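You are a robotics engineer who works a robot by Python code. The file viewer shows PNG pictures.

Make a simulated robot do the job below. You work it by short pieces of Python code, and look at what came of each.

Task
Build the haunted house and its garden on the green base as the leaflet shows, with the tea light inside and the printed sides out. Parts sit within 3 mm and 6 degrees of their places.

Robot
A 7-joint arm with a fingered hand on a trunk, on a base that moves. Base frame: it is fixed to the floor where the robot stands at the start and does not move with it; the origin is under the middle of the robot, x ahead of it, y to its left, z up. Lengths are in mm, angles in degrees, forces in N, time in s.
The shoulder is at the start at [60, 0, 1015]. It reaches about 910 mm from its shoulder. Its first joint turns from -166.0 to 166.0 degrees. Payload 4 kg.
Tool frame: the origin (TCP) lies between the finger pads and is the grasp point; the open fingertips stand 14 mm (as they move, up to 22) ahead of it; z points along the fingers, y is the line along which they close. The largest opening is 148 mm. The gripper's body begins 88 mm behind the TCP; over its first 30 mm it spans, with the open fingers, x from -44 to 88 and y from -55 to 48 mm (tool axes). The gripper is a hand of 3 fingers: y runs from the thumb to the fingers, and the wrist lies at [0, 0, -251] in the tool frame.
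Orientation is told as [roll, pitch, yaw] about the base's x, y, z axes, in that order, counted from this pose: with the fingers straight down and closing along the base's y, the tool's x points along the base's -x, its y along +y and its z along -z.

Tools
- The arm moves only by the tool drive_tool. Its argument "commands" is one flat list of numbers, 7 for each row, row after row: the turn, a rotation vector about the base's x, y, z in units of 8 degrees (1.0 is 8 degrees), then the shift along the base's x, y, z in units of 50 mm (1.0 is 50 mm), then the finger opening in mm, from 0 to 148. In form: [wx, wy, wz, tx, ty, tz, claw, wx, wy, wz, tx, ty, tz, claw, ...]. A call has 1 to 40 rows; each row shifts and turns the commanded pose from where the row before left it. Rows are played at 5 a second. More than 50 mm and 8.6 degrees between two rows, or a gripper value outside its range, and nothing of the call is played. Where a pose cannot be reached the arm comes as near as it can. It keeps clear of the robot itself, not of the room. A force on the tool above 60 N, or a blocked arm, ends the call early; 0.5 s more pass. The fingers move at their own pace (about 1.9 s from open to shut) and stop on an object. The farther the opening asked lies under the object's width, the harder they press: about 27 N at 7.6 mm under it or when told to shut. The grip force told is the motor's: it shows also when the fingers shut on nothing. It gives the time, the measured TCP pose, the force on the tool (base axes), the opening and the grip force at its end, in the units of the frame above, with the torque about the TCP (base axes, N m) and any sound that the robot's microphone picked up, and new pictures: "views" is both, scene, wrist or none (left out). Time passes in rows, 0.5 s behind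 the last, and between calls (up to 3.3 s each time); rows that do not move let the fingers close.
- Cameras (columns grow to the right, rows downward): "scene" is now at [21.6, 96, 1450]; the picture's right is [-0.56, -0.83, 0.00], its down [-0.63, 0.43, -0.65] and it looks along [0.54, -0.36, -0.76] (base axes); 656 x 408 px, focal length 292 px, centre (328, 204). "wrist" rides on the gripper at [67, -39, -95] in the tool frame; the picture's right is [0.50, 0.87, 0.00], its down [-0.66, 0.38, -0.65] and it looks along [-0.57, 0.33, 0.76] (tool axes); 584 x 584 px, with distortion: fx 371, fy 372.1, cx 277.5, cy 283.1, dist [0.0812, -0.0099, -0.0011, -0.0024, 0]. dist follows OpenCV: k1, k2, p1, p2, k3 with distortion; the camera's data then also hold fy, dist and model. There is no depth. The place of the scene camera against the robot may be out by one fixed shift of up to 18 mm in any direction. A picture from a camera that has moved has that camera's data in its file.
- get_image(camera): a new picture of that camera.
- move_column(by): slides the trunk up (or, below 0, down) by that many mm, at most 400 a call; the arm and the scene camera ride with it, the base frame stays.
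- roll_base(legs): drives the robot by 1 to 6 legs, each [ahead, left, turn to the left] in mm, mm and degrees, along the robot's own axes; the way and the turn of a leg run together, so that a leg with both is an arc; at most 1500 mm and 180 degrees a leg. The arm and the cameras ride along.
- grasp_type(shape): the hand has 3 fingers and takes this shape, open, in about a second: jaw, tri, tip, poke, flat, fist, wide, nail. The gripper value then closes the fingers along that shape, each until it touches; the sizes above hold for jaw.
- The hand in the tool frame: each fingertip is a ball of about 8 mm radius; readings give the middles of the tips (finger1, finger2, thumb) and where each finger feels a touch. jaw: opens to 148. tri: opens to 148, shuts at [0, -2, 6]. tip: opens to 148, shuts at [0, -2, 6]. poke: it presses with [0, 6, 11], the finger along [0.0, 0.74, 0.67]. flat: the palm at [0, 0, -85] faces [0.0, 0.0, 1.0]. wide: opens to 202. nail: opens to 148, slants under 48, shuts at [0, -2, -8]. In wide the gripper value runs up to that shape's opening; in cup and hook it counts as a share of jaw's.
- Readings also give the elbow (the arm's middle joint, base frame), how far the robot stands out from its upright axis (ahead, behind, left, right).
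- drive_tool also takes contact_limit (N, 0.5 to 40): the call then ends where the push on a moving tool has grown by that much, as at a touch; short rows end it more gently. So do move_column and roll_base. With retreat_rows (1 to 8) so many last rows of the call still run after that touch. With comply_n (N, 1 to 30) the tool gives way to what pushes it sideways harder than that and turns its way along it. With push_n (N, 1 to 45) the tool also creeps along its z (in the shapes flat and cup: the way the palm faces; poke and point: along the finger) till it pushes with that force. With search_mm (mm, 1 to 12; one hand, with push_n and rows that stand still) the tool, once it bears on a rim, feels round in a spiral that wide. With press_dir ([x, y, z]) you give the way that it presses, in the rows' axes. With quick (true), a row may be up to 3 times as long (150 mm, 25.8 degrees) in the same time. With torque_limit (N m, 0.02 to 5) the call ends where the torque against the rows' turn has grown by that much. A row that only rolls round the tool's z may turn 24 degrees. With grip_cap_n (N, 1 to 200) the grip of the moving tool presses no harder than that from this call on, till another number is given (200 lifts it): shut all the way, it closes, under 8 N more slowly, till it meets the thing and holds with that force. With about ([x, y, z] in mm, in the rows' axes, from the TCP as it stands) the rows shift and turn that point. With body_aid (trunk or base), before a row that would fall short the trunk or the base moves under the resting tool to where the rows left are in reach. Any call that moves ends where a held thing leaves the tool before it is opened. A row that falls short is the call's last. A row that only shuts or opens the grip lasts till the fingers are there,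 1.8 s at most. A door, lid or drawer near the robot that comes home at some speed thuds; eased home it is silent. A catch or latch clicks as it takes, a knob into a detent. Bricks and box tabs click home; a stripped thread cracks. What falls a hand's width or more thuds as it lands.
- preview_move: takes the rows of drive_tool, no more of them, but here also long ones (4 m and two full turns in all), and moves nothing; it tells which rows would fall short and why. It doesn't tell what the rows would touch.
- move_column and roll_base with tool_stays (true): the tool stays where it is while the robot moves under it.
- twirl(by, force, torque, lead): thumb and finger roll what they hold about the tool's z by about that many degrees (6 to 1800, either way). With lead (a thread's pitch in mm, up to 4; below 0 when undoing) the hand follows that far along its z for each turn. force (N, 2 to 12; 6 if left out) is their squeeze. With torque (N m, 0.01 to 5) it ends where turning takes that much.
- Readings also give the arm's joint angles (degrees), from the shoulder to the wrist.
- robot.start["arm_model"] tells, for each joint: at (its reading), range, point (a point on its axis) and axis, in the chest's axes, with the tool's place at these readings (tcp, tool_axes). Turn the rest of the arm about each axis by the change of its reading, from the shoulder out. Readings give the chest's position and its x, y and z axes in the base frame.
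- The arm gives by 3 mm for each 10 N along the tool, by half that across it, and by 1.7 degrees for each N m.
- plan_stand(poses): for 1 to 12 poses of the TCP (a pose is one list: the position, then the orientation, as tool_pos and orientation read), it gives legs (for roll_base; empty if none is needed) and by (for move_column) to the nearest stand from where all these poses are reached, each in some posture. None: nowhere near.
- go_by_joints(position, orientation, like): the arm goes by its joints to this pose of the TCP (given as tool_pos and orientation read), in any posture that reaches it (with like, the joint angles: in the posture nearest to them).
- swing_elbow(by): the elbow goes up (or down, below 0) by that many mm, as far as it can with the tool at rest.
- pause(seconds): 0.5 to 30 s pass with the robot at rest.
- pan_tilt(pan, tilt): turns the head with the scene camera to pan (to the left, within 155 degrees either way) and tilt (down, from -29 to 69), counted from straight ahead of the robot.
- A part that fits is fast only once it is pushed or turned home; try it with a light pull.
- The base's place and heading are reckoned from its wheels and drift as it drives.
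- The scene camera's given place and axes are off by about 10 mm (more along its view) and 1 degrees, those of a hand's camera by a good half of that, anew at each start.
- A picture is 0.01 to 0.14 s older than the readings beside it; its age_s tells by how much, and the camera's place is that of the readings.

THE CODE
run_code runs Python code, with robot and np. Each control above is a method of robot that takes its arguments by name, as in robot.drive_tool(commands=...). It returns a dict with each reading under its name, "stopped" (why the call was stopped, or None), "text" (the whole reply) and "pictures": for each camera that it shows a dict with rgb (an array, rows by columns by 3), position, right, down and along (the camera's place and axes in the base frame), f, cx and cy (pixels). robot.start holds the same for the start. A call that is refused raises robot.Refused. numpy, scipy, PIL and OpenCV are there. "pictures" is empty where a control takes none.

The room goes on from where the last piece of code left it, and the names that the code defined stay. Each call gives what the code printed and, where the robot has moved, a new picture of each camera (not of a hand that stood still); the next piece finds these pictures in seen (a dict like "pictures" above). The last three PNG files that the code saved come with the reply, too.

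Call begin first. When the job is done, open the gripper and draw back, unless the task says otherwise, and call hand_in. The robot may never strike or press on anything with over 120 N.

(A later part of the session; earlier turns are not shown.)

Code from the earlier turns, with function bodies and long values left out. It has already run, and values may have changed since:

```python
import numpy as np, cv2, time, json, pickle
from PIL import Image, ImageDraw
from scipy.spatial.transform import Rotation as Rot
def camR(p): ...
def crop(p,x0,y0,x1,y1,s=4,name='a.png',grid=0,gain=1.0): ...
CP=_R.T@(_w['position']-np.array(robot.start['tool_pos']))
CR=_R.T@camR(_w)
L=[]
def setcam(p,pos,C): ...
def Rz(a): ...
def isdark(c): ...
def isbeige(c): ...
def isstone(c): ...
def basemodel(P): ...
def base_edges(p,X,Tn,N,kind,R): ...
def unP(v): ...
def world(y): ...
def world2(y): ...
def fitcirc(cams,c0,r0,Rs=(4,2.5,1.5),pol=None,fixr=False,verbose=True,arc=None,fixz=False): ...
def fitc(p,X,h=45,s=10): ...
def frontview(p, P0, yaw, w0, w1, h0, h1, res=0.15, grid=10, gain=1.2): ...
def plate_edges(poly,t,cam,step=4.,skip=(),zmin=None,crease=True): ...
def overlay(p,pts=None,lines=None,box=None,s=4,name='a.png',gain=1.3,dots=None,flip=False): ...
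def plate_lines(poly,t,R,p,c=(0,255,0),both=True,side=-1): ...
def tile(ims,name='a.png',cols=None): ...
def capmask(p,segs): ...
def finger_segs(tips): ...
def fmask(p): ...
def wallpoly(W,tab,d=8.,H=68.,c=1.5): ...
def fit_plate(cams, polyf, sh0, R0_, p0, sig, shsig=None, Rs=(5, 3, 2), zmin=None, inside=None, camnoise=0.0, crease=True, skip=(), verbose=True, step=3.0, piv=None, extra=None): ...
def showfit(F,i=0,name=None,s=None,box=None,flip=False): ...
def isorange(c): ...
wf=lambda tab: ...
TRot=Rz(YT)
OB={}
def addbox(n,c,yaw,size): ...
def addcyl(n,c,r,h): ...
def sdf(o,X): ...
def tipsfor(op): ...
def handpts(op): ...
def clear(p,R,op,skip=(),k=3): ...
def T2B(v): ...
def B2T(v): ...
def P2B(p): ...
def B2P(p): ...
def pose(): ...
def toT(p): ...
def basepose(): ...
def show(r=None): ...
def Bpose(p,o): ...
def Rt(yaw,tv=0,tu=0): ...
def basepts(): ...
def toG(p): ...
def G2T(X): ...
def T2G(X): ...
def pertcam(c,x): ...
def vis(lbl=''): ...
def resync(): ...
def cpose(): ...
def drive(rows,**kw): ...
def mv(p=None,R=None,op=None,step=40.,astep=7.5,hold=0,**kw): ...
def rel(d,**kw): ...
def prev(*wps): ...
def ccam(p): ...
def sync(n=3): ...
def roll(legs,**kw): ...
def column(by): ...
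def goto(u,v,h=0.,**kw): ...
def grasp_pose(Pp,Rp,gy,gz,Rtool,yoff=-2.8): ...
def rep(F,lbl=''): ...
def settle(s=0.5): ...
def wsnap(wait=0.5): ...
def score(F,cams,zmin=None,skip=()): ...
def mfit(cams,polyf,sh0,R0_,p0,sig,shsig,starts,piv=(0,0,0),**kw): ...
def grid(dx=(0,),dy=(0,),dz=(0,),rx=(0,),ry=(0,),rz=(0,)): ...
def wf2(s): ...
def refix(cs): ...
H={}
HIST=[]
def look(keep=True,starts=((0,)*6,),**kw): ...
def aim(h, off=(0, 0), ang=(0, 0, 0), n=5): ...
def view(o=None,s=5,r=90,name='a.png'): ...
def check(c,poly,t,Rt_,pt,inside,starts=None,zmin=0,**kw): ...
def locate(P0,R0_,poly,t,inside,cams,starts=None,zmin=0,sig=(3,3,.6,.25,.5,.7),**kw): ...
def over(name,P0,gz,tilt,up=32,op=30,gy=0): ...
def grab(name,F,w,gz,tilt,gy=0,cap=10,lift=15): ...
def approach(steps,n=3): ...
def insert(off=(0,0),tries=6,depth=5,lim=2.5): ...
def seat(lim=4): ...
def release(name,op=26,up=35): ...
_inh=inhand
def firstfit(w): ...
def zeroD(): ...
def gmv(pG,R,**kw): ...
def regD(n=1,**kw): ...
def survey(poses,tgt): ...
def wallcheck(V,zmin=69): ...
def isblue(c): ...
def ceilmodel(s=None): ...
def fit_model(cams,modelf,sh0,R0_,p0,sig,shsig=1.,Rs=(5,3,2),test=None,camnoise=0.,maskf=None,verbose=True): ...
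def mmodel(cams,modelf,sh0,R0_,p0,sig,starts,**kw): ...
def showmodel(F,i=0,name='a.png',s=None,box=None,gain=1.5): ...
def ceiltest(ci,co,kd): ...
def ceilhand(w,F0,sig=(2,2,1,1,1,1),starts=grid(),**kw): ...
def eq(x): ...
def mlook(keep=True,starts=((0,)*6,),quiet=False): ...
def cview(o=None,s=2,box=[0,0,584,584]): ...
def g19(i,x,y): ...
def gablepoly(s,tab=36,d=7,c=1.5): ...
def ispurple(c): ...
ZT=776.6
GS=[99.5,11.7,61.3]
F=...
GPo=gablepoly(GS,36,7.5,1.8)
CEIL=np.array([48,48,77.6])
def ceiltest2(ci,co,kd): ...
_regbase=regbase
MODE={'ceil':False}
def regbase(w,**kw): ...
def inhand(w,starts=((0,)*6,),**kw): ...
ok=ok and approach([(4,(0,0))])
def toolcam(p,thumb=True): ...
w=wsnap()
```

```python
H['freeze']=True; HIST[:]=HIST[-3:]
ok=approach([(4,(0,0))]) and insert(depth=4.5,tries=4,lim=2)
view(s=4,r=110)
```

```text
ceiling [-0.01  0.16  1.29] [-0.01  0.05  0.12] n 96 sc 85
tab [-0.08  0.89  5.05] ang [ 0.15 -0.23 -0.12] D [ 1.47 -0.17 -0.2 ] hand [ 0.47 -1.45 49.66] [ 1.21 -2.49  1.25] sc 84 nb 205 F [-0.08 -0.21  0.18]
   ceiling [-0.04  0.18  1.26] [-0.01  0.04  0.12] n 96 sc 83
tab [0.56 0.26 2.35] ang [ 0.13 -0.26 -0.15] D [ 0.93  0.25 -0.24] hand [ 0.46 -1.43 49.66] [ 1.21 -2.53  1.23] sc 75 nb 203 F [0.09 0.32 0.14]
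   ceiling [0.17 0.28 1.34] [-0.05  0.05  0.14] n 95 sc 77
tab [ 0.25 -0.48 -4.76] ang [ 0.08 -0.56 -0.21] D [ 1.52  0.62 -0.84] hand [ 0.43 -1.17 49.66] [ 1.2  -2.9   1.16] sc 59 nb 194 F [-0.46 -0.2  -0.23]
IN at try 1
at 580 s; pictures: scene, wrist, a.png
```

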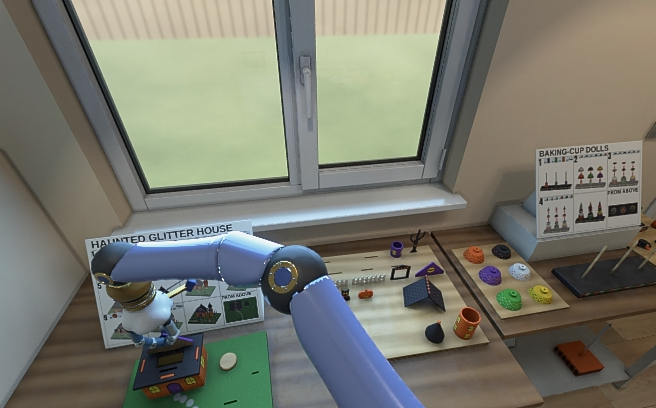

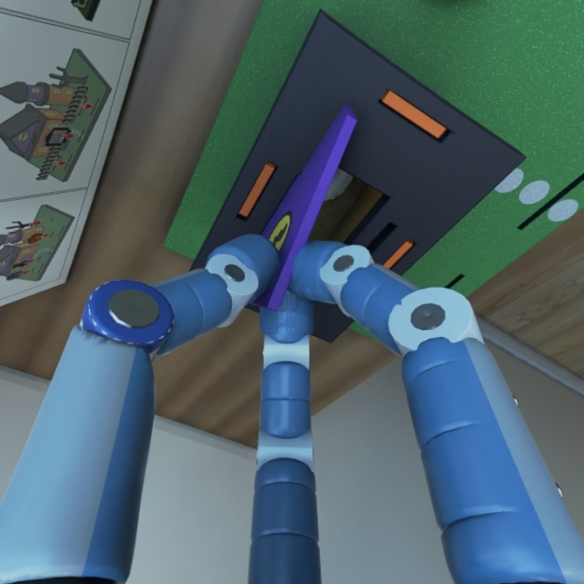

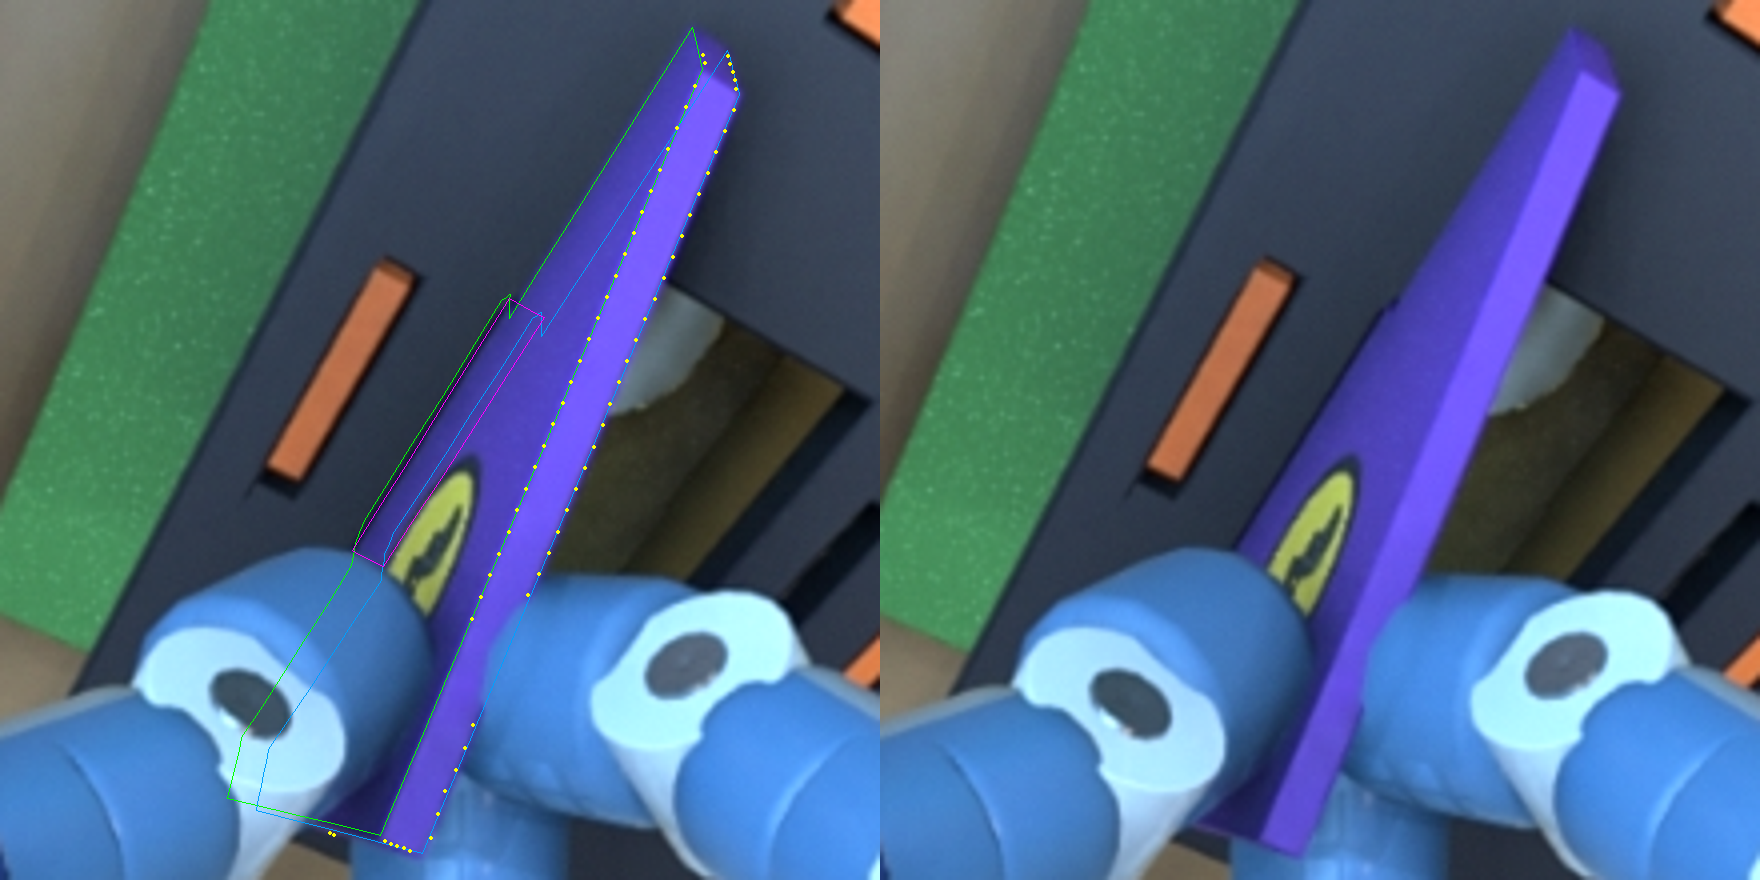

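```python
print(seat(2.5)); show()
c=release('gableB',op=22,up=30); zeroD()
F=check([c],GPo,3.95,H['Rt'],H['pt'],ispurple); i1=showfit(F,0,None,s=4); addbox('hgB',G2T([72,48,77.6]),3.22,[4,100,62])
rel([0,0,50]); mv([500,100,1010],Rt(10)); mv([600,-300,970],Rt(-90,-3),op=26)
P0=[699.6,-432.3,ZT]
w=over('gable2',P0,45,-3,op=26,up=36)
if w is not None:
    F=locate(P0,TRot,GPo,3.95,ispurple,[w]); tile([i1,showfit(F,0,None,s=4)]); show()
```

```text
ceiling [ 0.08 -0.44  1.27] [-0.03  0.04  0.11] n 84 sc 76
tab [ 0.63 -0.07 -7.88] ang [ 0.06  0.12 -0.1 ] D [0.53 0.17 1.22] hand [ 0.4  -1.68 49.63] [ 1.2  -2.25  1.24] sc 57 nb 181 F [-0.22  0.31  1.38]
True
t 582.4 pos [539.15 318.52 907.5 ] ori [-2.3  -1.2  91.91] F [-0.22  0.31  1.38] Tq [-0.03  0.01  0.01] open 2.8 grip 12.1 stop None q [-19.1, 64.4, 60.1, 63.7, -54.9, 76.0, -109.8] ('touch', [None, None, [-0.3, -4.7, 6.0]])
reg [ 1.03 -0.12  0.11 -0.04 -0.03  0.07] sd [0.41 0.56 0.38 0.09 0.1  0.06] n [38, 42, 0, 38] med 0.05
   ceiling [0.14 0.07 1.28] [-0.07  0.04  0.08] n 104 sc 83
scores [59, 59, 59] n [62] sd [0.36 0.15 0.51 0.36 0.29 0.32] shape []
  off [ 0.19 -0.47  0.3 ] ang [-0.37 -0.06 -0.32]
clear [(31.4, 'roof3'), (33.7, 'roof2'), (39.0, 'gate')]
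every row is in reach
scores [72, 72, 72, 72, 32, 31] n [74] sd [0.1  0.11 0.33 0.21 0.08 0.09] shape []
part [ 699.09 -432.73  775.78] [-0.11  0.05 -2.24]
t 596.6 pos [ 702.34 -431.96  863.6 ] ori [  3.     0.2  -92.29] F [-0.16  0.18 -0.14] Tq [ 0.03  0.   -0.02] open 25.7 grip 0.0 stop None q [35.3, 72.6, 24.7, 31.1, -22.8, 76.1, -20.6]
at 597 s; pictures: scene, wrist, a.png
```

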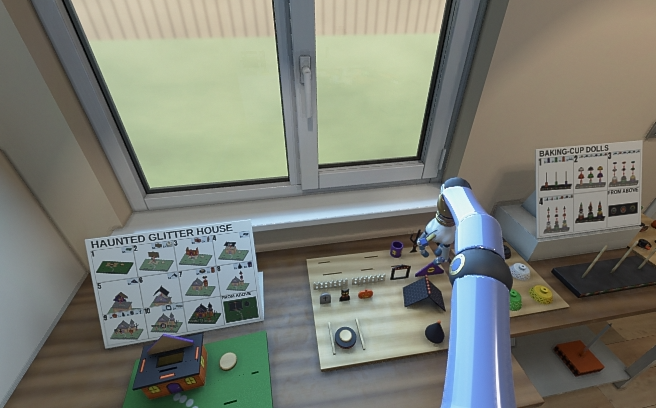

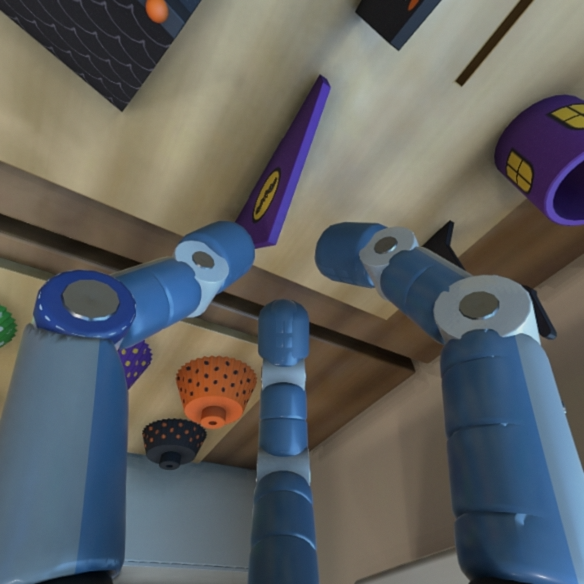

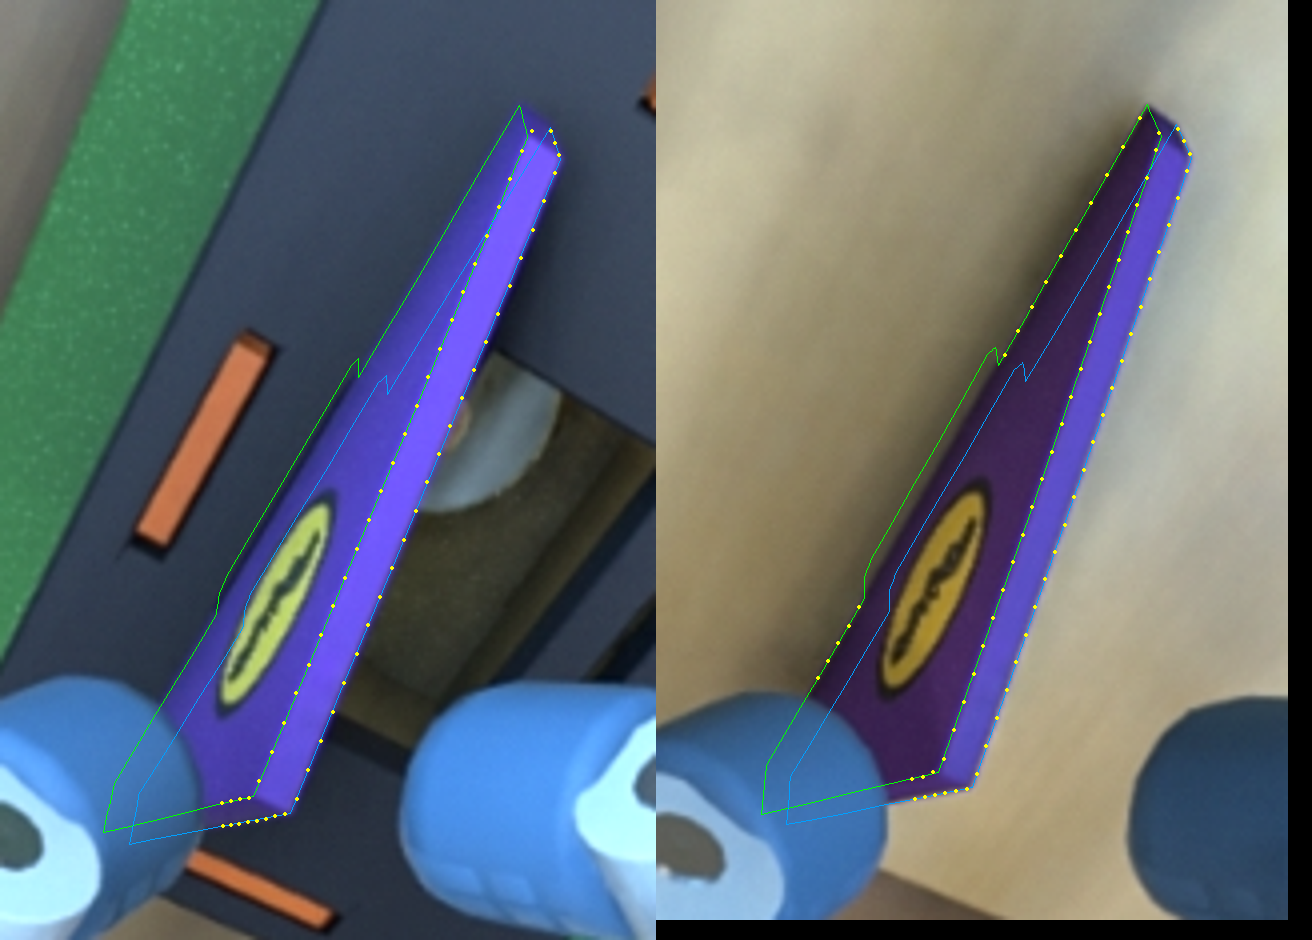

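```python
H.clear(); H.update(poly=GPo,t=3.95,inside=ispurple,d=7.5,tab=36,Rt=Rz(0),pt=np.array([24,48,77.6]),freeze=False,sig0=(1,1.5,1,.7,3,2),zs=1.,step=2.)
w=grab('gable2',F,w,45,-3,cap=12)
mv([690,-430,950],TRot@Rt(-90,-6),step=20); mv([520,-50,1000],Rt(-90),step=30); firstfit(wsnap())
gmv([20,48,180],Rt(-90),step=30,hold=1); show(); firstfit(wsnap()); o=look()
ok=approach([(15,(0,0))]); H['freeze']=True; ok=ok and approach([(5,(0,0))]); view(s=3.5,r=130)
```

```text
t 601.0 pos [ 701.14 -431.71  830.5 ] ori [  3.     0.2  -92.19] F [ 0.37 -0.01  0.04] Tq [0.06 0.02 0.  ] open 4.0 grip 12.3 stop None q [35.5, 75.0, 24.1, 32.4, -22.8, 72.5, -20.6] ('touch', [[2.8, 1.4, 5.5], [-2.4, 2.0, 5.0], [-0.4, -4.2, 6.0]])
t 603.0 pos [ 700.62 -431.49  845.5 ] ori [  3.     0.1  -92.19] F [-0.83 -0.35 -0.5 ] Tq [-0.    0.01  0.01] open 3.9 grip 12.3 stop None q [35.7, 73.5, 24.1, 32.9, -22.5, 73.5, -20.6] ('touch', [[2.8, 2.4, 4.1], None, [-0.4, -5.1, 6.4]])
scores [106, 105, 104, 103, 103] n 122 sd [0.08 0.15 0.18 0.19 0.06 0.08] p [-0.92 -2.16 52.03] rot [ 0.13 -0.8   0.44]
t 612.2 pos [492.67 319.23 959.2 ] ori [ -0.2    0.3  -86.59] F [ 0.83  0.35 -0.1 ] Tq [0. 0. 0.] open 3.9 grip 11.9 stop None q [-29.5, 48.1, 36.1, 68.0, -27.2, 71.9, 61.1] ('touch', [None, None, [0.4, -5.2, 6.9]])
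scores [103, 103, 102, 102, 102] n 115 sd [0.11 0.18 0.21 0.22 0.07 0.09] p [-0.73 -1.85 52.03] rot [ 0.4  -1.03  0.54]
   ceiling [ 0.34 -0.01 -1.14] [-0.01  0.01  0.01] n 69 sc 58
tab [-4.71  2.76 44.01] ang [ 0.73 -0.91  0.64] D [1.12 3.12 1.15] hand [-0.75 -1.84 52.05] [ 0.4  -1.03  0.54] sc 103 nb 319 F [-0.03 -0.38 -0.33]
   ceiling [ 0.36  0.08 -1.54] [ 0.01 -0.01  0.02] n 74 sc 55
tab [ 1.25 -0.88 16.3 ] ang [-0.04 -0.2   0.12] D [2.16 2.28 2.46] hand [-0.76 -1.8  52.05] [ 0.4  -1.09  0.55] sc 91 nb 325 F [-0.25 -0.05  0.03]
   ceiling [ 0.35  0.06 -1.13] [-0.    0.02  0.04] n 58 sc 52
tab [ 0.47 -0.29  6.21] ang [-0.18 -0.26  0.11] D [1.87 2.59 3.02] hand [-0.74 -1.8  52.05] [ 0.4  -1.12  0.55] sc 105 nb 311 F [-0.17  0.18 -0.51]
at 617 s; pictures: scene, wrist, a.png
```

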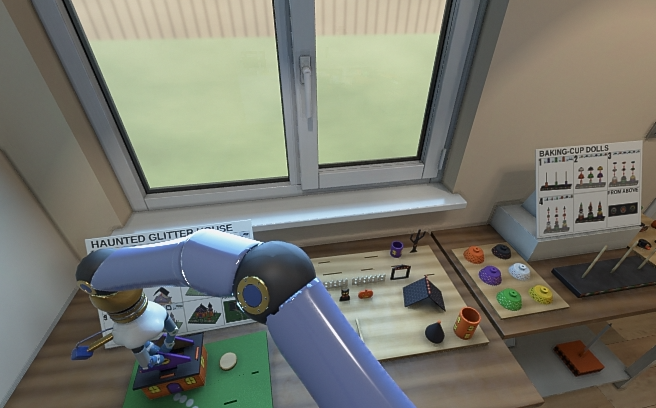

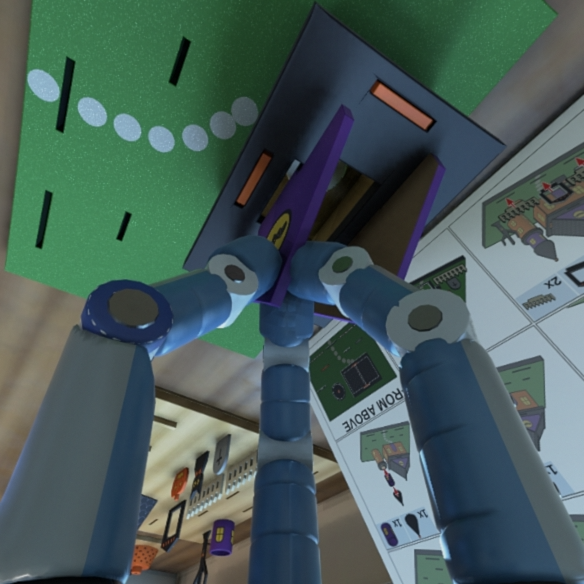

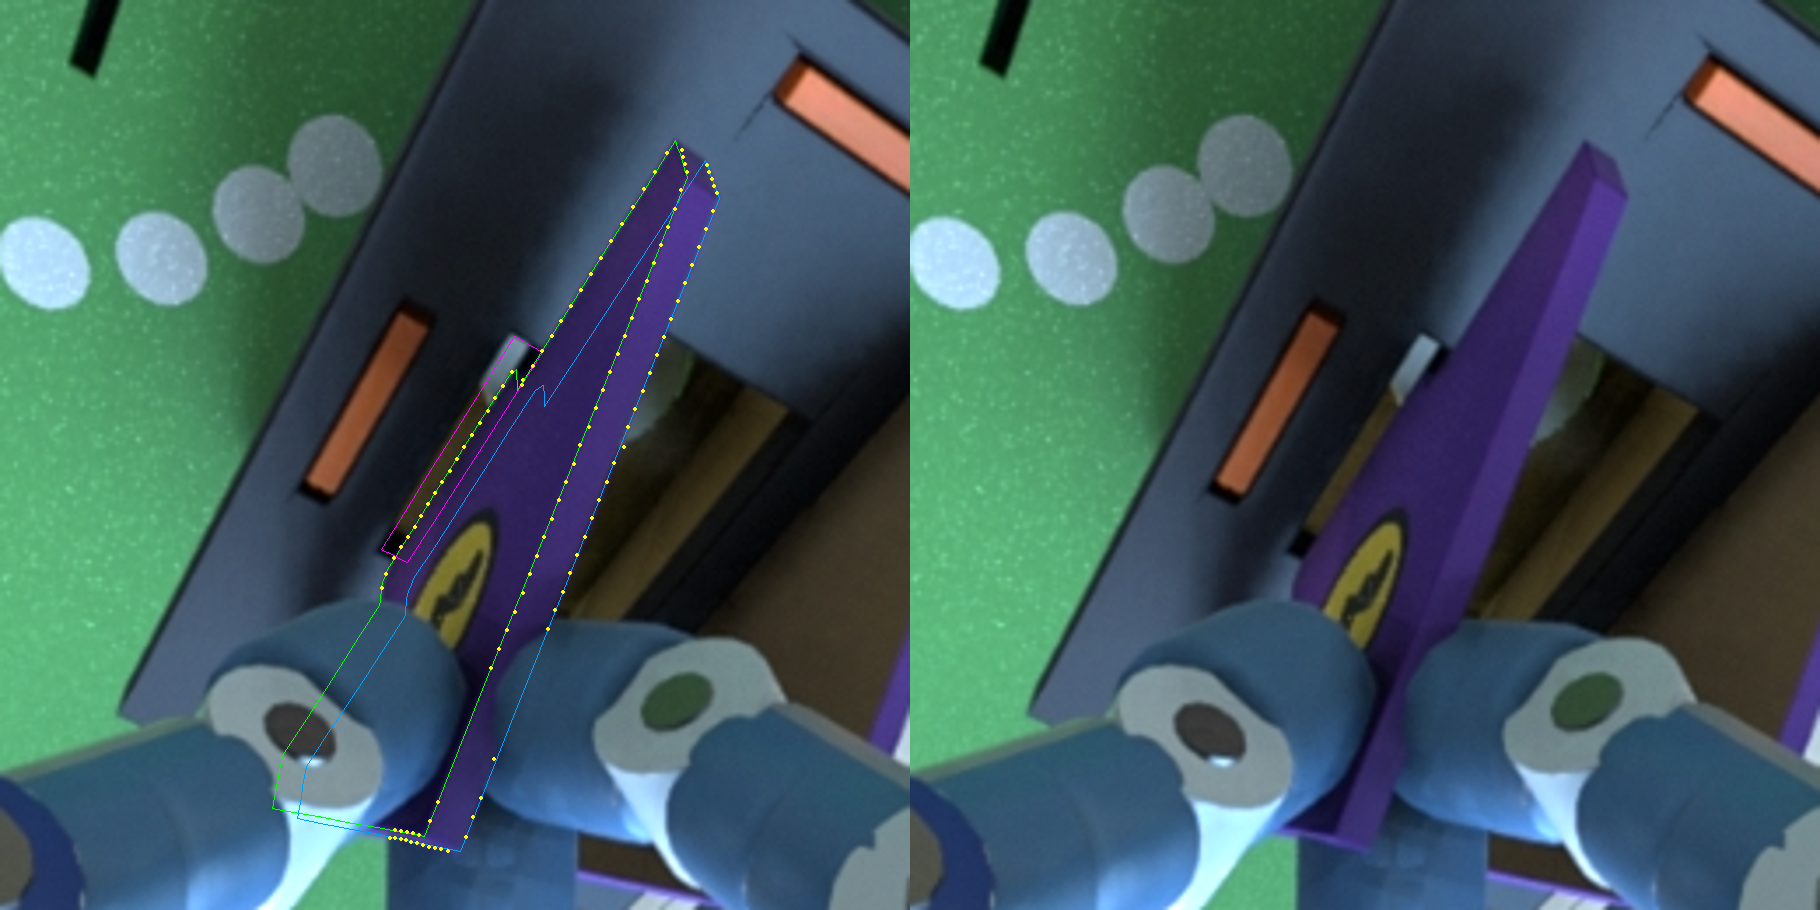

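```python
import inspect
ok=insert(depth=4.5,tries=4,lim=2)
print(ok)
```

```text
   ceiling [ 0.41 -0.02 -1.05] [-0.02  0.02  0.05] n 59 sc 52
tab [-1.24  0.81  2.46] ang [-0.02  0.43 -0.57] D [0.96 3.48 3.04] hand [-0.74 -1.95 52.05] [ 0.41 -0.99  0.38] sc 97 nb 309 F [ 0.03 -0.26 -0.29]
   ceiling [ 0.41  0.   -0.68] [-0.03  0.02  0.04] n 63 sc 54
tab [-1.33  0.52 -3.75] ang [-0.01  0.41 -0.58] D [0.68 3.35 3.12] hand [-0.71 -1.98 52.02] [ 0.43 -1.01  0.35] sc 88 nb 317 F [ 0.08  0.08 -0.06]
IN at try 1
True
at 621 s; pictures: scene, wrist
```

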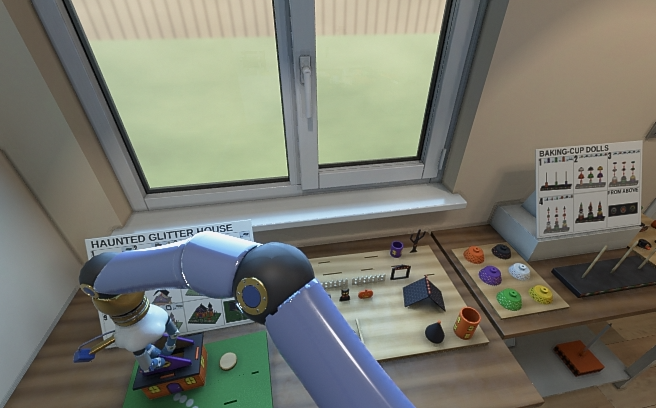

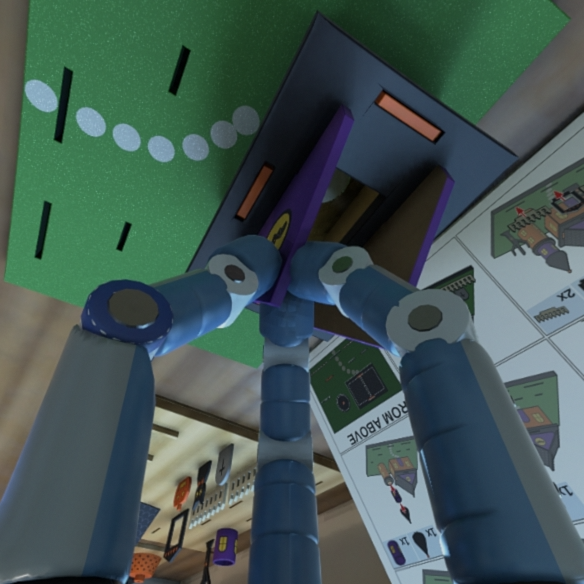

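```python
seat(2.5)
c=release('gableF',op=20,up=30); zeroD()
F=check([c],GPo,3.95,H['Rt'],H['pt'],ispurple)
print(pose() if callable(pose) else None)
```

```text
ceiling [ 0.3  -0.19 -0.66] [-0.    0.01 -0.7 ] n 59 sc 29
tab [-0.24 -0.32 -5.69] ang [-0.01  0.56  0.24] D [1.87 2.59 0.68] hand [-0.73 -2.09 51.96] [ 0.44 -0.84  0.43] sc 82 nb 310 F [0.28 0.01 1.39]
reg [ 0.68  0.17  0.   -0.04 -0.06  0.05] sd [0.3  0.24 0.2  0.05 0.06 0.02] n [107, 101, 0, 40] med 0.09
   ceiling [-0.16 -0.37 -0.06] [-0.01  0.01 -0.01] n 57 sc 48
scores [65, 65, 65] n [73] sd [0.13 0.16 0.62 0.48 0.11 0.13] shape []
  off [0.28 0.46 0.83] ang [0.36 0.48 0.09]
(array([500.24, 317.73, 939.3 ]), array([[-0.04,  1.  , -0.03],
       [ 1.  ,  0.04, -0.01],
       [-0.01, -0.03, -1.  ]]))
at 627 s; pictures: scene, wrist
```

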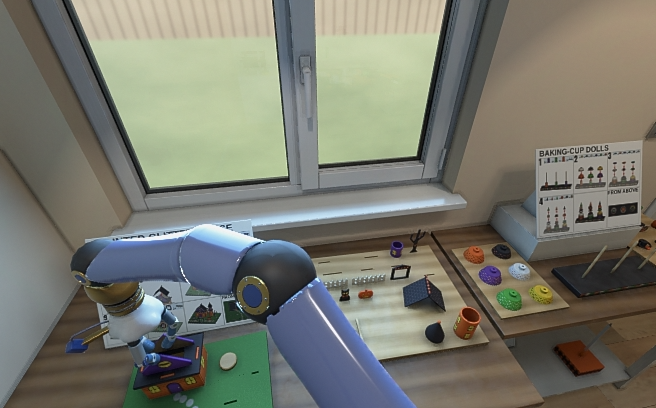

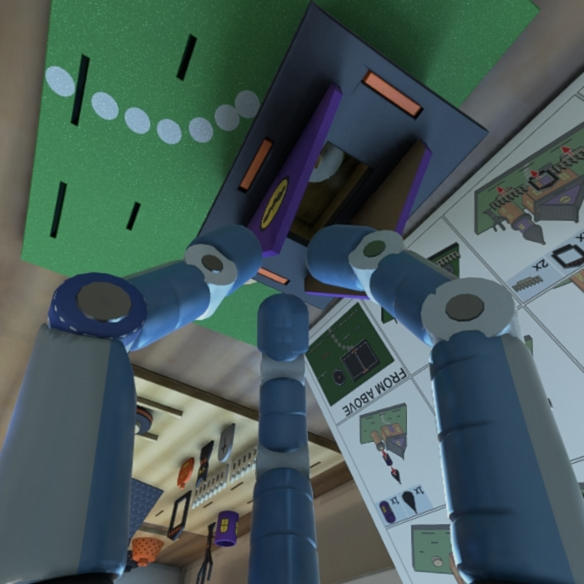

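```python
print(list(OB.keys()) if isinstance(OB,dict) else OB)
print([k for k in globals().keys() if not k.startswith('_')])
rel([0,0,60],op=20)
```

```text
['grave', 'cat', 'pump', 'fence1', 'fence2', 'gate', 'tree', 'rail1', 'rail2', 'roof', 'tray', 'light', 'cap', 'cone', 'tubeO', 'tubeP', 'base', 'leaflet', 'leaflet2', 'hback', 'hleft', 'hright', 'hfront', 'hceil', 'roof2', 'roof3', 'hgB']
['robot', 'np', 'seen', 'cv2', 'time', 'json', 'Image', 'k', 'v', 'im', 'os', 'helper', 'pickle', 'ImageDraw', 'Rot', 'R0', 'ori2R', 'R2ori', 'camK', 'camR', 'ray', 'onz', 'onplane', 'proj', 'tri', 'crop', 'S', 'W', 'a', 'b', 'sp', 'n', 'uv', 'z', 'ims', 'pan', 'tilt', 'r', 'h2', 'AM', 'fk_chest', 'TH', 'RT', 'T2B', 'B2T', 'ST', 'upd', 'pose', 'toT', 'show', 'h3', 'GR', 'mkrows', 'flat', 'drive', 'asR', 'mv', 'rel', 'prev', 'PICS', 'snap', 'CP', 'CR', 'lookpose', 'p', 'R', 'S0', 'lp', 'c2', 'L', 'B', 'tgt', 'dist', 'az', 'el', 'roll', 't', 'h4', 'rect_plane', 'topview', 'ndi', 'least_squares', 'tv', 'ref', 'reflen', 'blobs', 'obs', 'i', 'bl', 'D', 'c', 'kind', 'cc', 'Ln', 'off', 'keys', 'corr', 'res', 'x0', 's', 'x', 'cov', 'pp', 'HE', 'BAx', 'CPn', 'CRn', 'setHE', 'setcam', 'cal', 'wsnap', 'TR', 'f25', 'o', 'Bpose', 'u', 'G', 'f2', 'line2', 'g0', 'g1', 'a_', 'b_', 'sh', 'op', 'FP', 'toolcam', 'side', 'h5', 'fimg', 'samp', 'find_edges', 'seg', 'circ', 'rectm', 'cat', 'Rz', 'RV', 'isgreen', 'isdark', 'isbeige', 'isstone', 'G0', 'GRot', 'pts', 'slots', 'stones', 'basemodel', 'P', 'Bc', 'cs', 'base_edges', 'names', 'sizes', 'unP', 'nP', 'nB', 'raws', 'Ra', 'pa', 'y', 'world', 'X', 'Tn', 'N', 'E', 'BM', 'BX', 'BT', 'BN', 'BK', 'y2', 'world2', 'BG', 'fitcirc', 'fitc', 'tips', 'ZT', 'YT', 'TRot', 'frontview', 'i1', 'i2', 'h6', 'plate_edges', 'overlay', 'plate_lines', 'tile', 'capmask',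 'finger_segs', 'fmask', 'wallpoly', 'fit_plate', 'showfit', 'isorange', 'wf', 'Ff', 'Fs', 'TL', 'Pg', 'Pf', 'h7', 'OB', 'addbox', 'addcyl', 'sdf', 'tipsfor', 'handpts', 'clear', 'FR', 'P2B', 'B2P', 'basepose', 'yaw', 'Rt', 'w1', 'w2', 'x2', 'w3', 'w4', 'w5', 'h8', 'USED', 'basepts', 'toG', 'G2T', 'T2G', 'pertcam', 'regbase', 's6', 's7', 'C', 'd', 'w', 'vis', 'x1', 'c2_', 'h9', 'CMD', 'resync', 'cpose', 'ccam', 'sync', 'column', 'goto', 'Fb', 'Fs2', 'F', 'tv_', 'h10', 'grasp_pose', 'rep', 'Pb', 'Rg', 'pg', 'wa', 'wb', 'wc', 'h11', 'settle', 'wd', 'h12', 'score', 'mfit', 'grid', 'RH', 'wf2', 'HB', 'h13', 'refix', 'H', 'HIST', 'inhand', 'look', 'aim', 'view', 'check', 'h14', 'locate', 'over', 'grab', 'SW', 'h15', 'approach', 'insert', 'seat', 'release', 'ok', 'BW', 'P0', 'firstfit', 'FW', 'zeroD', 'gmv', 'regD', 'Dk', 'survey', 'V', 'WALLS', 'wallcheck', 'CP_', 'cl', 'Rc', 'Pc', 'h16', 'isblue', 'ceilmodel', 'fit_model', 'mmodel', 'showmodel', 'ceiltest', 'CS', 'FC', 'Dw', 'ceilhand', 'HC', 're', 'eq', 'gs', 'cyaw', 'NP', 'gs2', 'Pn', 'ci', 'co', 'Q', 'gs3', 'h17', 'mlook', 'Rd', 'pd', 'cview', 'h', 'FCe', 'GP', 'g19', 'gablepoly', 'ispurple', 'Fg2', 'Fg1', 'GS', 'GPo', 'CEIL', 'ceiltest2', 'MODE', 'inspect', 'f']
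at 628 s; pictures: scene, wrist
```

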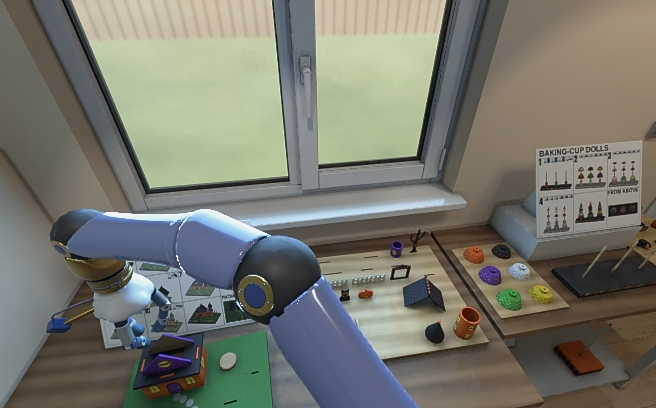

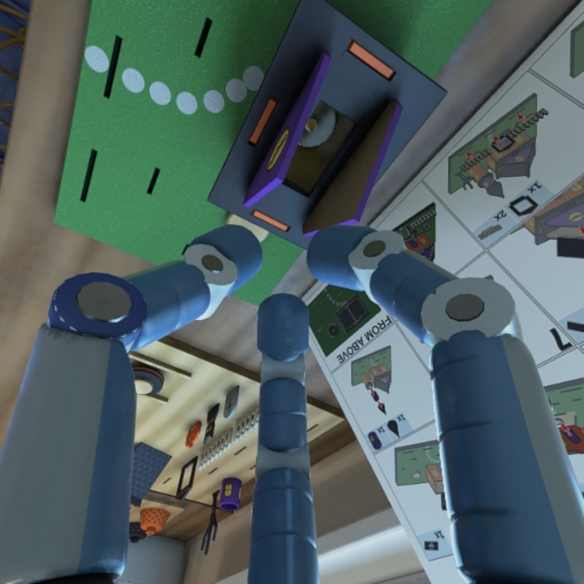

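```python
print(len(L), [type(x) for x in L], [x['rgb'].shape for x in L])
for k_ in OB: print(k_,OB[k_])
ims=[Image.fromarray(np.clip(x['rgb']*1.3,0,255).astype(np.uint8)).resize((876,876),Image.LANCZOS) for x in L]
for i,im in enumerate(ims[:3]): im.save(f'l{i}.png')
```

```text
4 [<class 'dict'>, <class 'dict'>, <class 'dict'>, <class 'dict'>] [(584, 584, 3), (584, 584, 3), (584, 584, 3), (584, 584, 3)]
grave ('b', array([658. , -71. , 777.5]), array([[ 1.  ,  0.04,  0.  ],
       [-0.04,  1.  , -0.  ],
       [-0.  ,  0.  ,  1.  ]]), array([ 4., 35., 42.]))
cat ('b', array([ 655.6, -131. ,  777.5]), array([[ 1.  ,  0.04,  0.  ],
       [-0.04,  1.  , -0.  ],
       [-0.  ,  0.  ,  1.  ]]), array([ 4., 33., 53.]))
pump ('b', array([ 653. , -195. ,  777.5]), array([[ 1.  ,  0.04,  0.  ],
       [-0.04,  1.  , -0.  ],
       [-0.  ,  0.  ,  1.  ]]), array([ 4., 45., 38.]))
fence1 ('b', array([711. , -99. , 777.5]), array([[ 1.  ,  0.04,  0.  ],
       [-0.04,  1.  , -0.  ],
       [-0.  ,  0.  ,  1.  ]]), array([  4., 108.,  34.]))
fence2 ('b', array([ 706.5, -222. ,  777.5]), array([[ 1.  ,  0.04,  0.  ],
       [-0.04,  1.  , -0.  ],
       [-0.  ,  0.  ,  1.  ]]), array([  4., 108.,  34.]))
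gate ('b', array([ 702.5, -325. ,  776.6]), array([[ 1.  ,  0.04,  0.  ],
       [-0.04,  1.  , -0.  ],
       [-0.  ,  0.  ,  1.  ]]), array([ 4., 61., 66.]))
tree ('b', array([ 811. , -428. ,  776.6]), array([[ 1.  ,  0.04,  0.  ],
       [-0.04,  1.  , -0.  ],
       [-0.  ,  0.  ,  1.  ]]), array([  4.,  58., 107.]))
rail1 ('b', array([544. , -69. , 777.5]), array([[ 1.  ,  0.04,  0.  ],
       [-0.04,  1.  , -0.  ],
       [-0.  ,  0.  ,  1.  ]]), array([90.,  6.,  8.]))
rail2 ('b', array([ 541. , -146. ,  777.5]), array([[ 1.  ,  0.04,  0.  ],
       [-0.04,  1.  , -0.  ],
       [-0.  ,  0.  ,  1.  ]]), array([90.,  6.,  8.]))
roof ('b', array([ 612.5, -368.6,  776.6]), array([[ 0.95,  0.31,  0.  ],
       [-0.31,  0.95, -0.  ],
       [-0.  ,  0.  ,  1.  ]]), array([ 72., 120.,  25.]))
tray ('b', array([ 665. , -255. ,  765.5]), array([[ 1.  ,  0.04,  0.  ],
       [-0.04,  1.  , -0.  ],
       [-0.  ,  0.  ,  1.  ]]), array([385., 460.,  12.]))
light ('c', array([521.19, 317.69, 779.41]), 19, 33)
cap ('c', array([ 536. , -103. ,  777.5]), 29, 22)
cone ('c', array([ 503. , -345. ,  777.5]), 25, 55)
tubeO ('c', array([ 500. , -440. ,  777.5]), 25, 80)
tubeP ('c', array([ 813.6, -358.5,  776.6]), 19.5, 42)
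base ('b', array([475.96, 267.07, 765.35]), array([[ 1.  , -0.06,  0.  ],
       [ 0.06,  1.  ,  0.  ],
       [ 0.  ,  0.  ,  1.  ]]), array([230., 330.,  14.]))
leaflet ('b', array([760., 340., 765.]), array([[1., 0., 0.],
       [0., 1., 0.],
       [0., 0., 1.]]), array([200., 430.,  40.]))
leaflet2 ('b', array([800., 340., 765.]), array([[1., 0., 0.],
       [0., 1., 0.],
       [0., 0., 1.]]), array([140., 430., 170.]))
hback ('b', array([559.13, 319.83, 779.45]), array([[ 1.  , -0.06,  0.  ],
       [ 0.06,  1.  ,  0.  ],
       [ 0.  ,  0.  ,  1.  ]]), array([  4., 120.,  77.]))
hleft ('b', array([517.93, 375.6 , 779.43]), array([[ 1.  , -0.06,  0.  ],
       [ 0.06,  1.  ,  0.  ],
       [ 0.  ,  0.  ,  1.  ]]), array([71.,  4., 77.]))
hright ('b', array([524.45, 259.78, 779.39]), array([[ 1.  , -0.06,  0.  ],
       [ 0.06,  1.  ,  0.  ],
       [ 0.  ,  0.  ,  1.  ]]), array([71.,  4., 77.]))
hfront ('b', array([483.25, 315.56, 779.37]), array([[ 1.  , -0.06,  0.  ],
       [ 0.06,  1.  ,  0.  ],
       [ 0.  ,  0.  ,  1.  ]]), array([  4., 120.,  77.]))
hceil ('b', array([521.12, 317.67, 849.41]), array([[ 1.  , -0.06,  0.  ],
       [ 0.06,  1.  ,  0.  ],
       [ 0.  ,  0.  ,  1.  ]]), array([ 96., 134.,   7.]))
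roof2 ('b', array([ 612.5, -368.6,  776.6]), array([[ 0.95,  0.31,  0.  ],
       [-0.31,  0.95, -0.  ],
       [-0.  ,  0.  ,  1.  ]]), array([72., 70., 45.]))
roof3 ('b', array([ 612.5, -368.6,  776.6]), array([[ 0.95,  0.31,  0.  ],
       [-0.31,  0.95, -0.  ],
       [-0.  ,  0.  ,  1.  ]]), array([72., 25., 76.]))
hgB ('b', array([545.07, 319.01, 857.04]), array([[ 1.  , -0.06,  0.  ],
       [ 0.06,  1.  ,  0.  ],
       [ 0.  ,  0.  ,  1.  ]]), array([  4., 100.,  62.]))
at 628 s; pictures: l0.png, l1.png, l2.png
```

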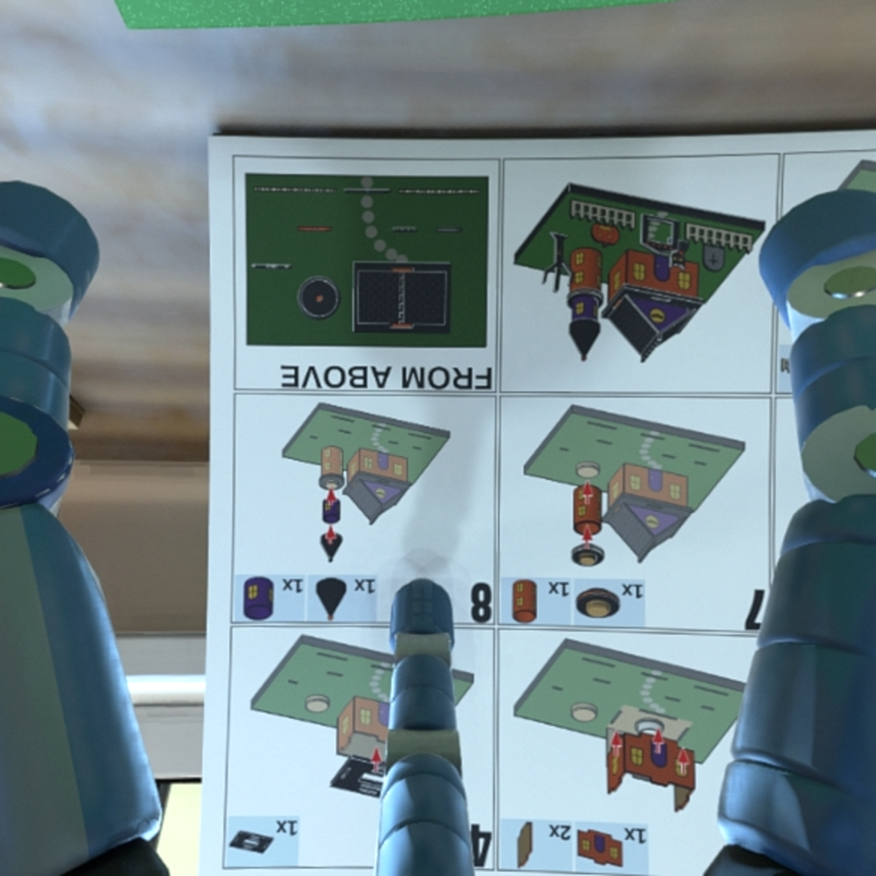

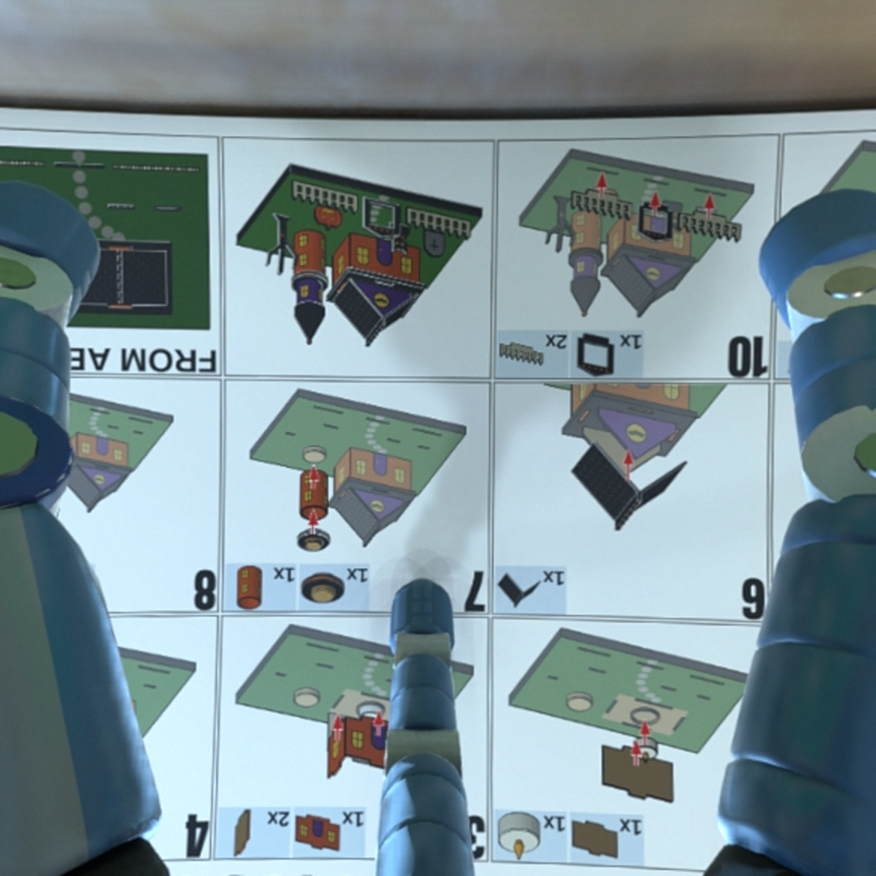

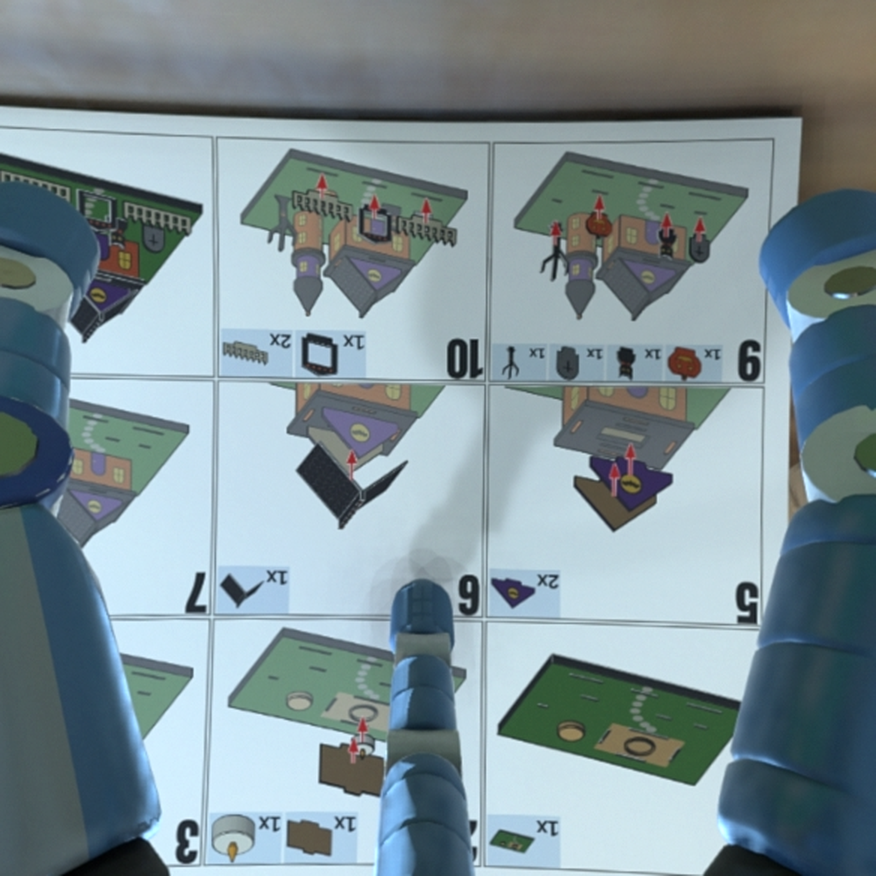

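```python
addbox('hgF',G2T([24,48,77.6]),3.22,[4,100,62])
print(OB['hgF'])
MODE['ceil']=False
V=survey([(260,-30,35),(260,25,40)],[48,48,90])
tile([Image.fromarray(np.clip(x['rgb']*1.3,0,255).astype(np.uint8)) for x in V],'a.png')
```

```text
('b', array([497.15, 316.31, 856.99]), array([[ 1.  , -0.06,  0.  ],
       [ 0.06,  1.  ,  0.  ],
       [ 0.  ,  0.  ,  1.  ]]), array([  4., 100.,  62.]))
reg [ 0.07  0.02 -1.01 -0.01 -0.09 -0.01] sd [0.29 0.22 0.16 0.05 0.06 0.02] n [106, 84, 0, 52] med 0.08
D [-0.43  2.14 -2.31]
reg [ 0.26 -0.54  0.31  0.06 -0.06  0.  ] sd [0.28 0.22 0.2  0.04 0.07 0.02] n [103, 60, 0, 46] med 0.07
D [-0.02 -1.65 -2.07]
at 632 s; pictures: scene, wrist, a.png
```

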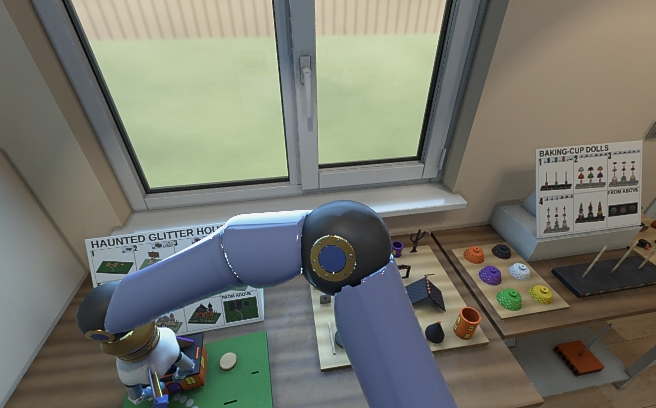

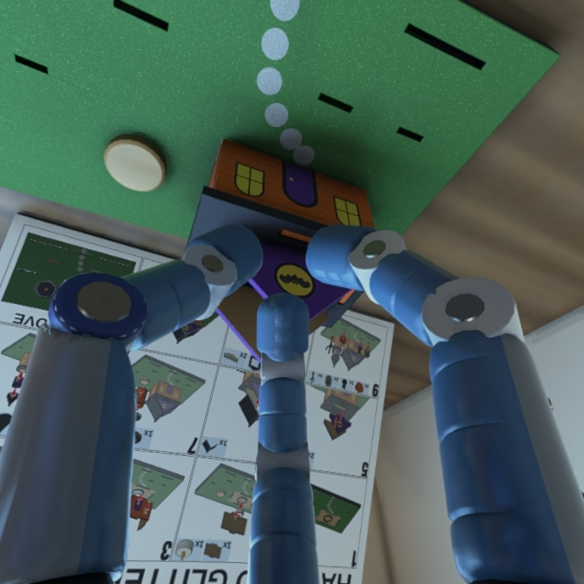

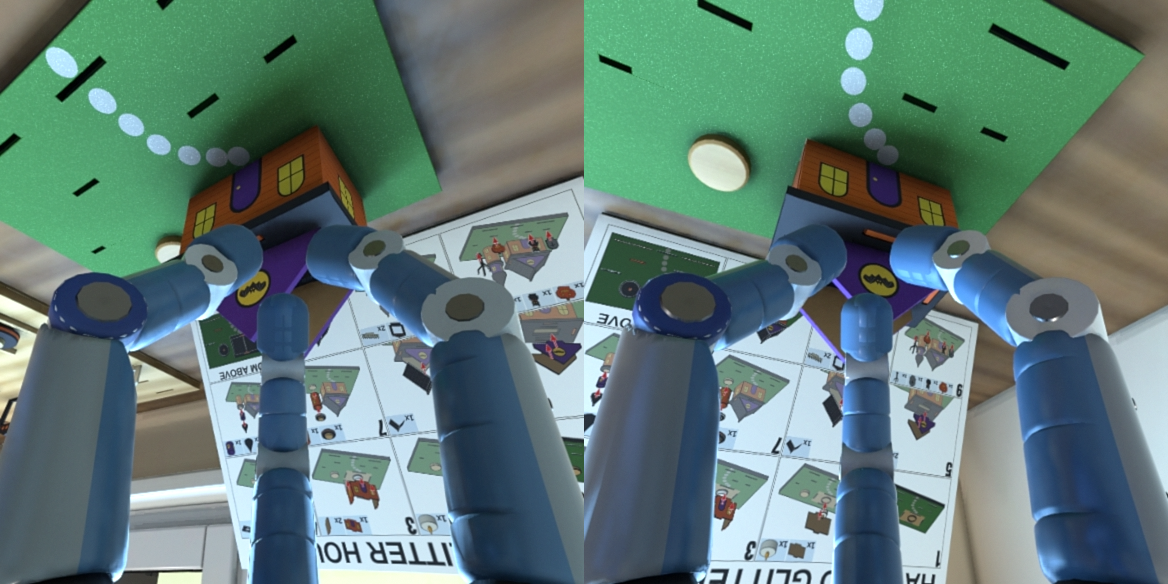

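```python
mv(op=140,hold=5)
V=survey([(260,25,40),(260,-20,35)],[48,48,90])
tile([Image.fromarray(np.clip(x['rgb']*1.3,0,255).astype(np.uint8)) for x in V],'b.png')
F=check(V,GPo,3.95,np.eye(3),np.array([24,48,77.6]),ispurple)
showfit(F,1,'a.png')
```

```text
reg [ 0.16 -0.65  0.3   0.08 -0.07 -0.02] sd [0.29 0.21 0.2  0.04 0.07 0.02] n [103, 62, 0, 46] med 0.07
D [-0.03 -1.65 -2.05]
reg [-0.25  0.13 -0.28  0.07 -0.1   0.07] sd [0.27 0.25 0.15 0.05 0.06 0.02] n [83, 82, 0, 45] med 0.08
D [-0.99 -1.02 -3.07]
scores [184, 184, 184] n [111, 117] sd [0.07 0.05 0.05 0.07 0.1  0.09] shape []
  off [ 0.14 -0.06  0.58] ang [-0.05  0.85  0.05]
at 639 s; pictures: scene, wrist, b.png, a.png
```

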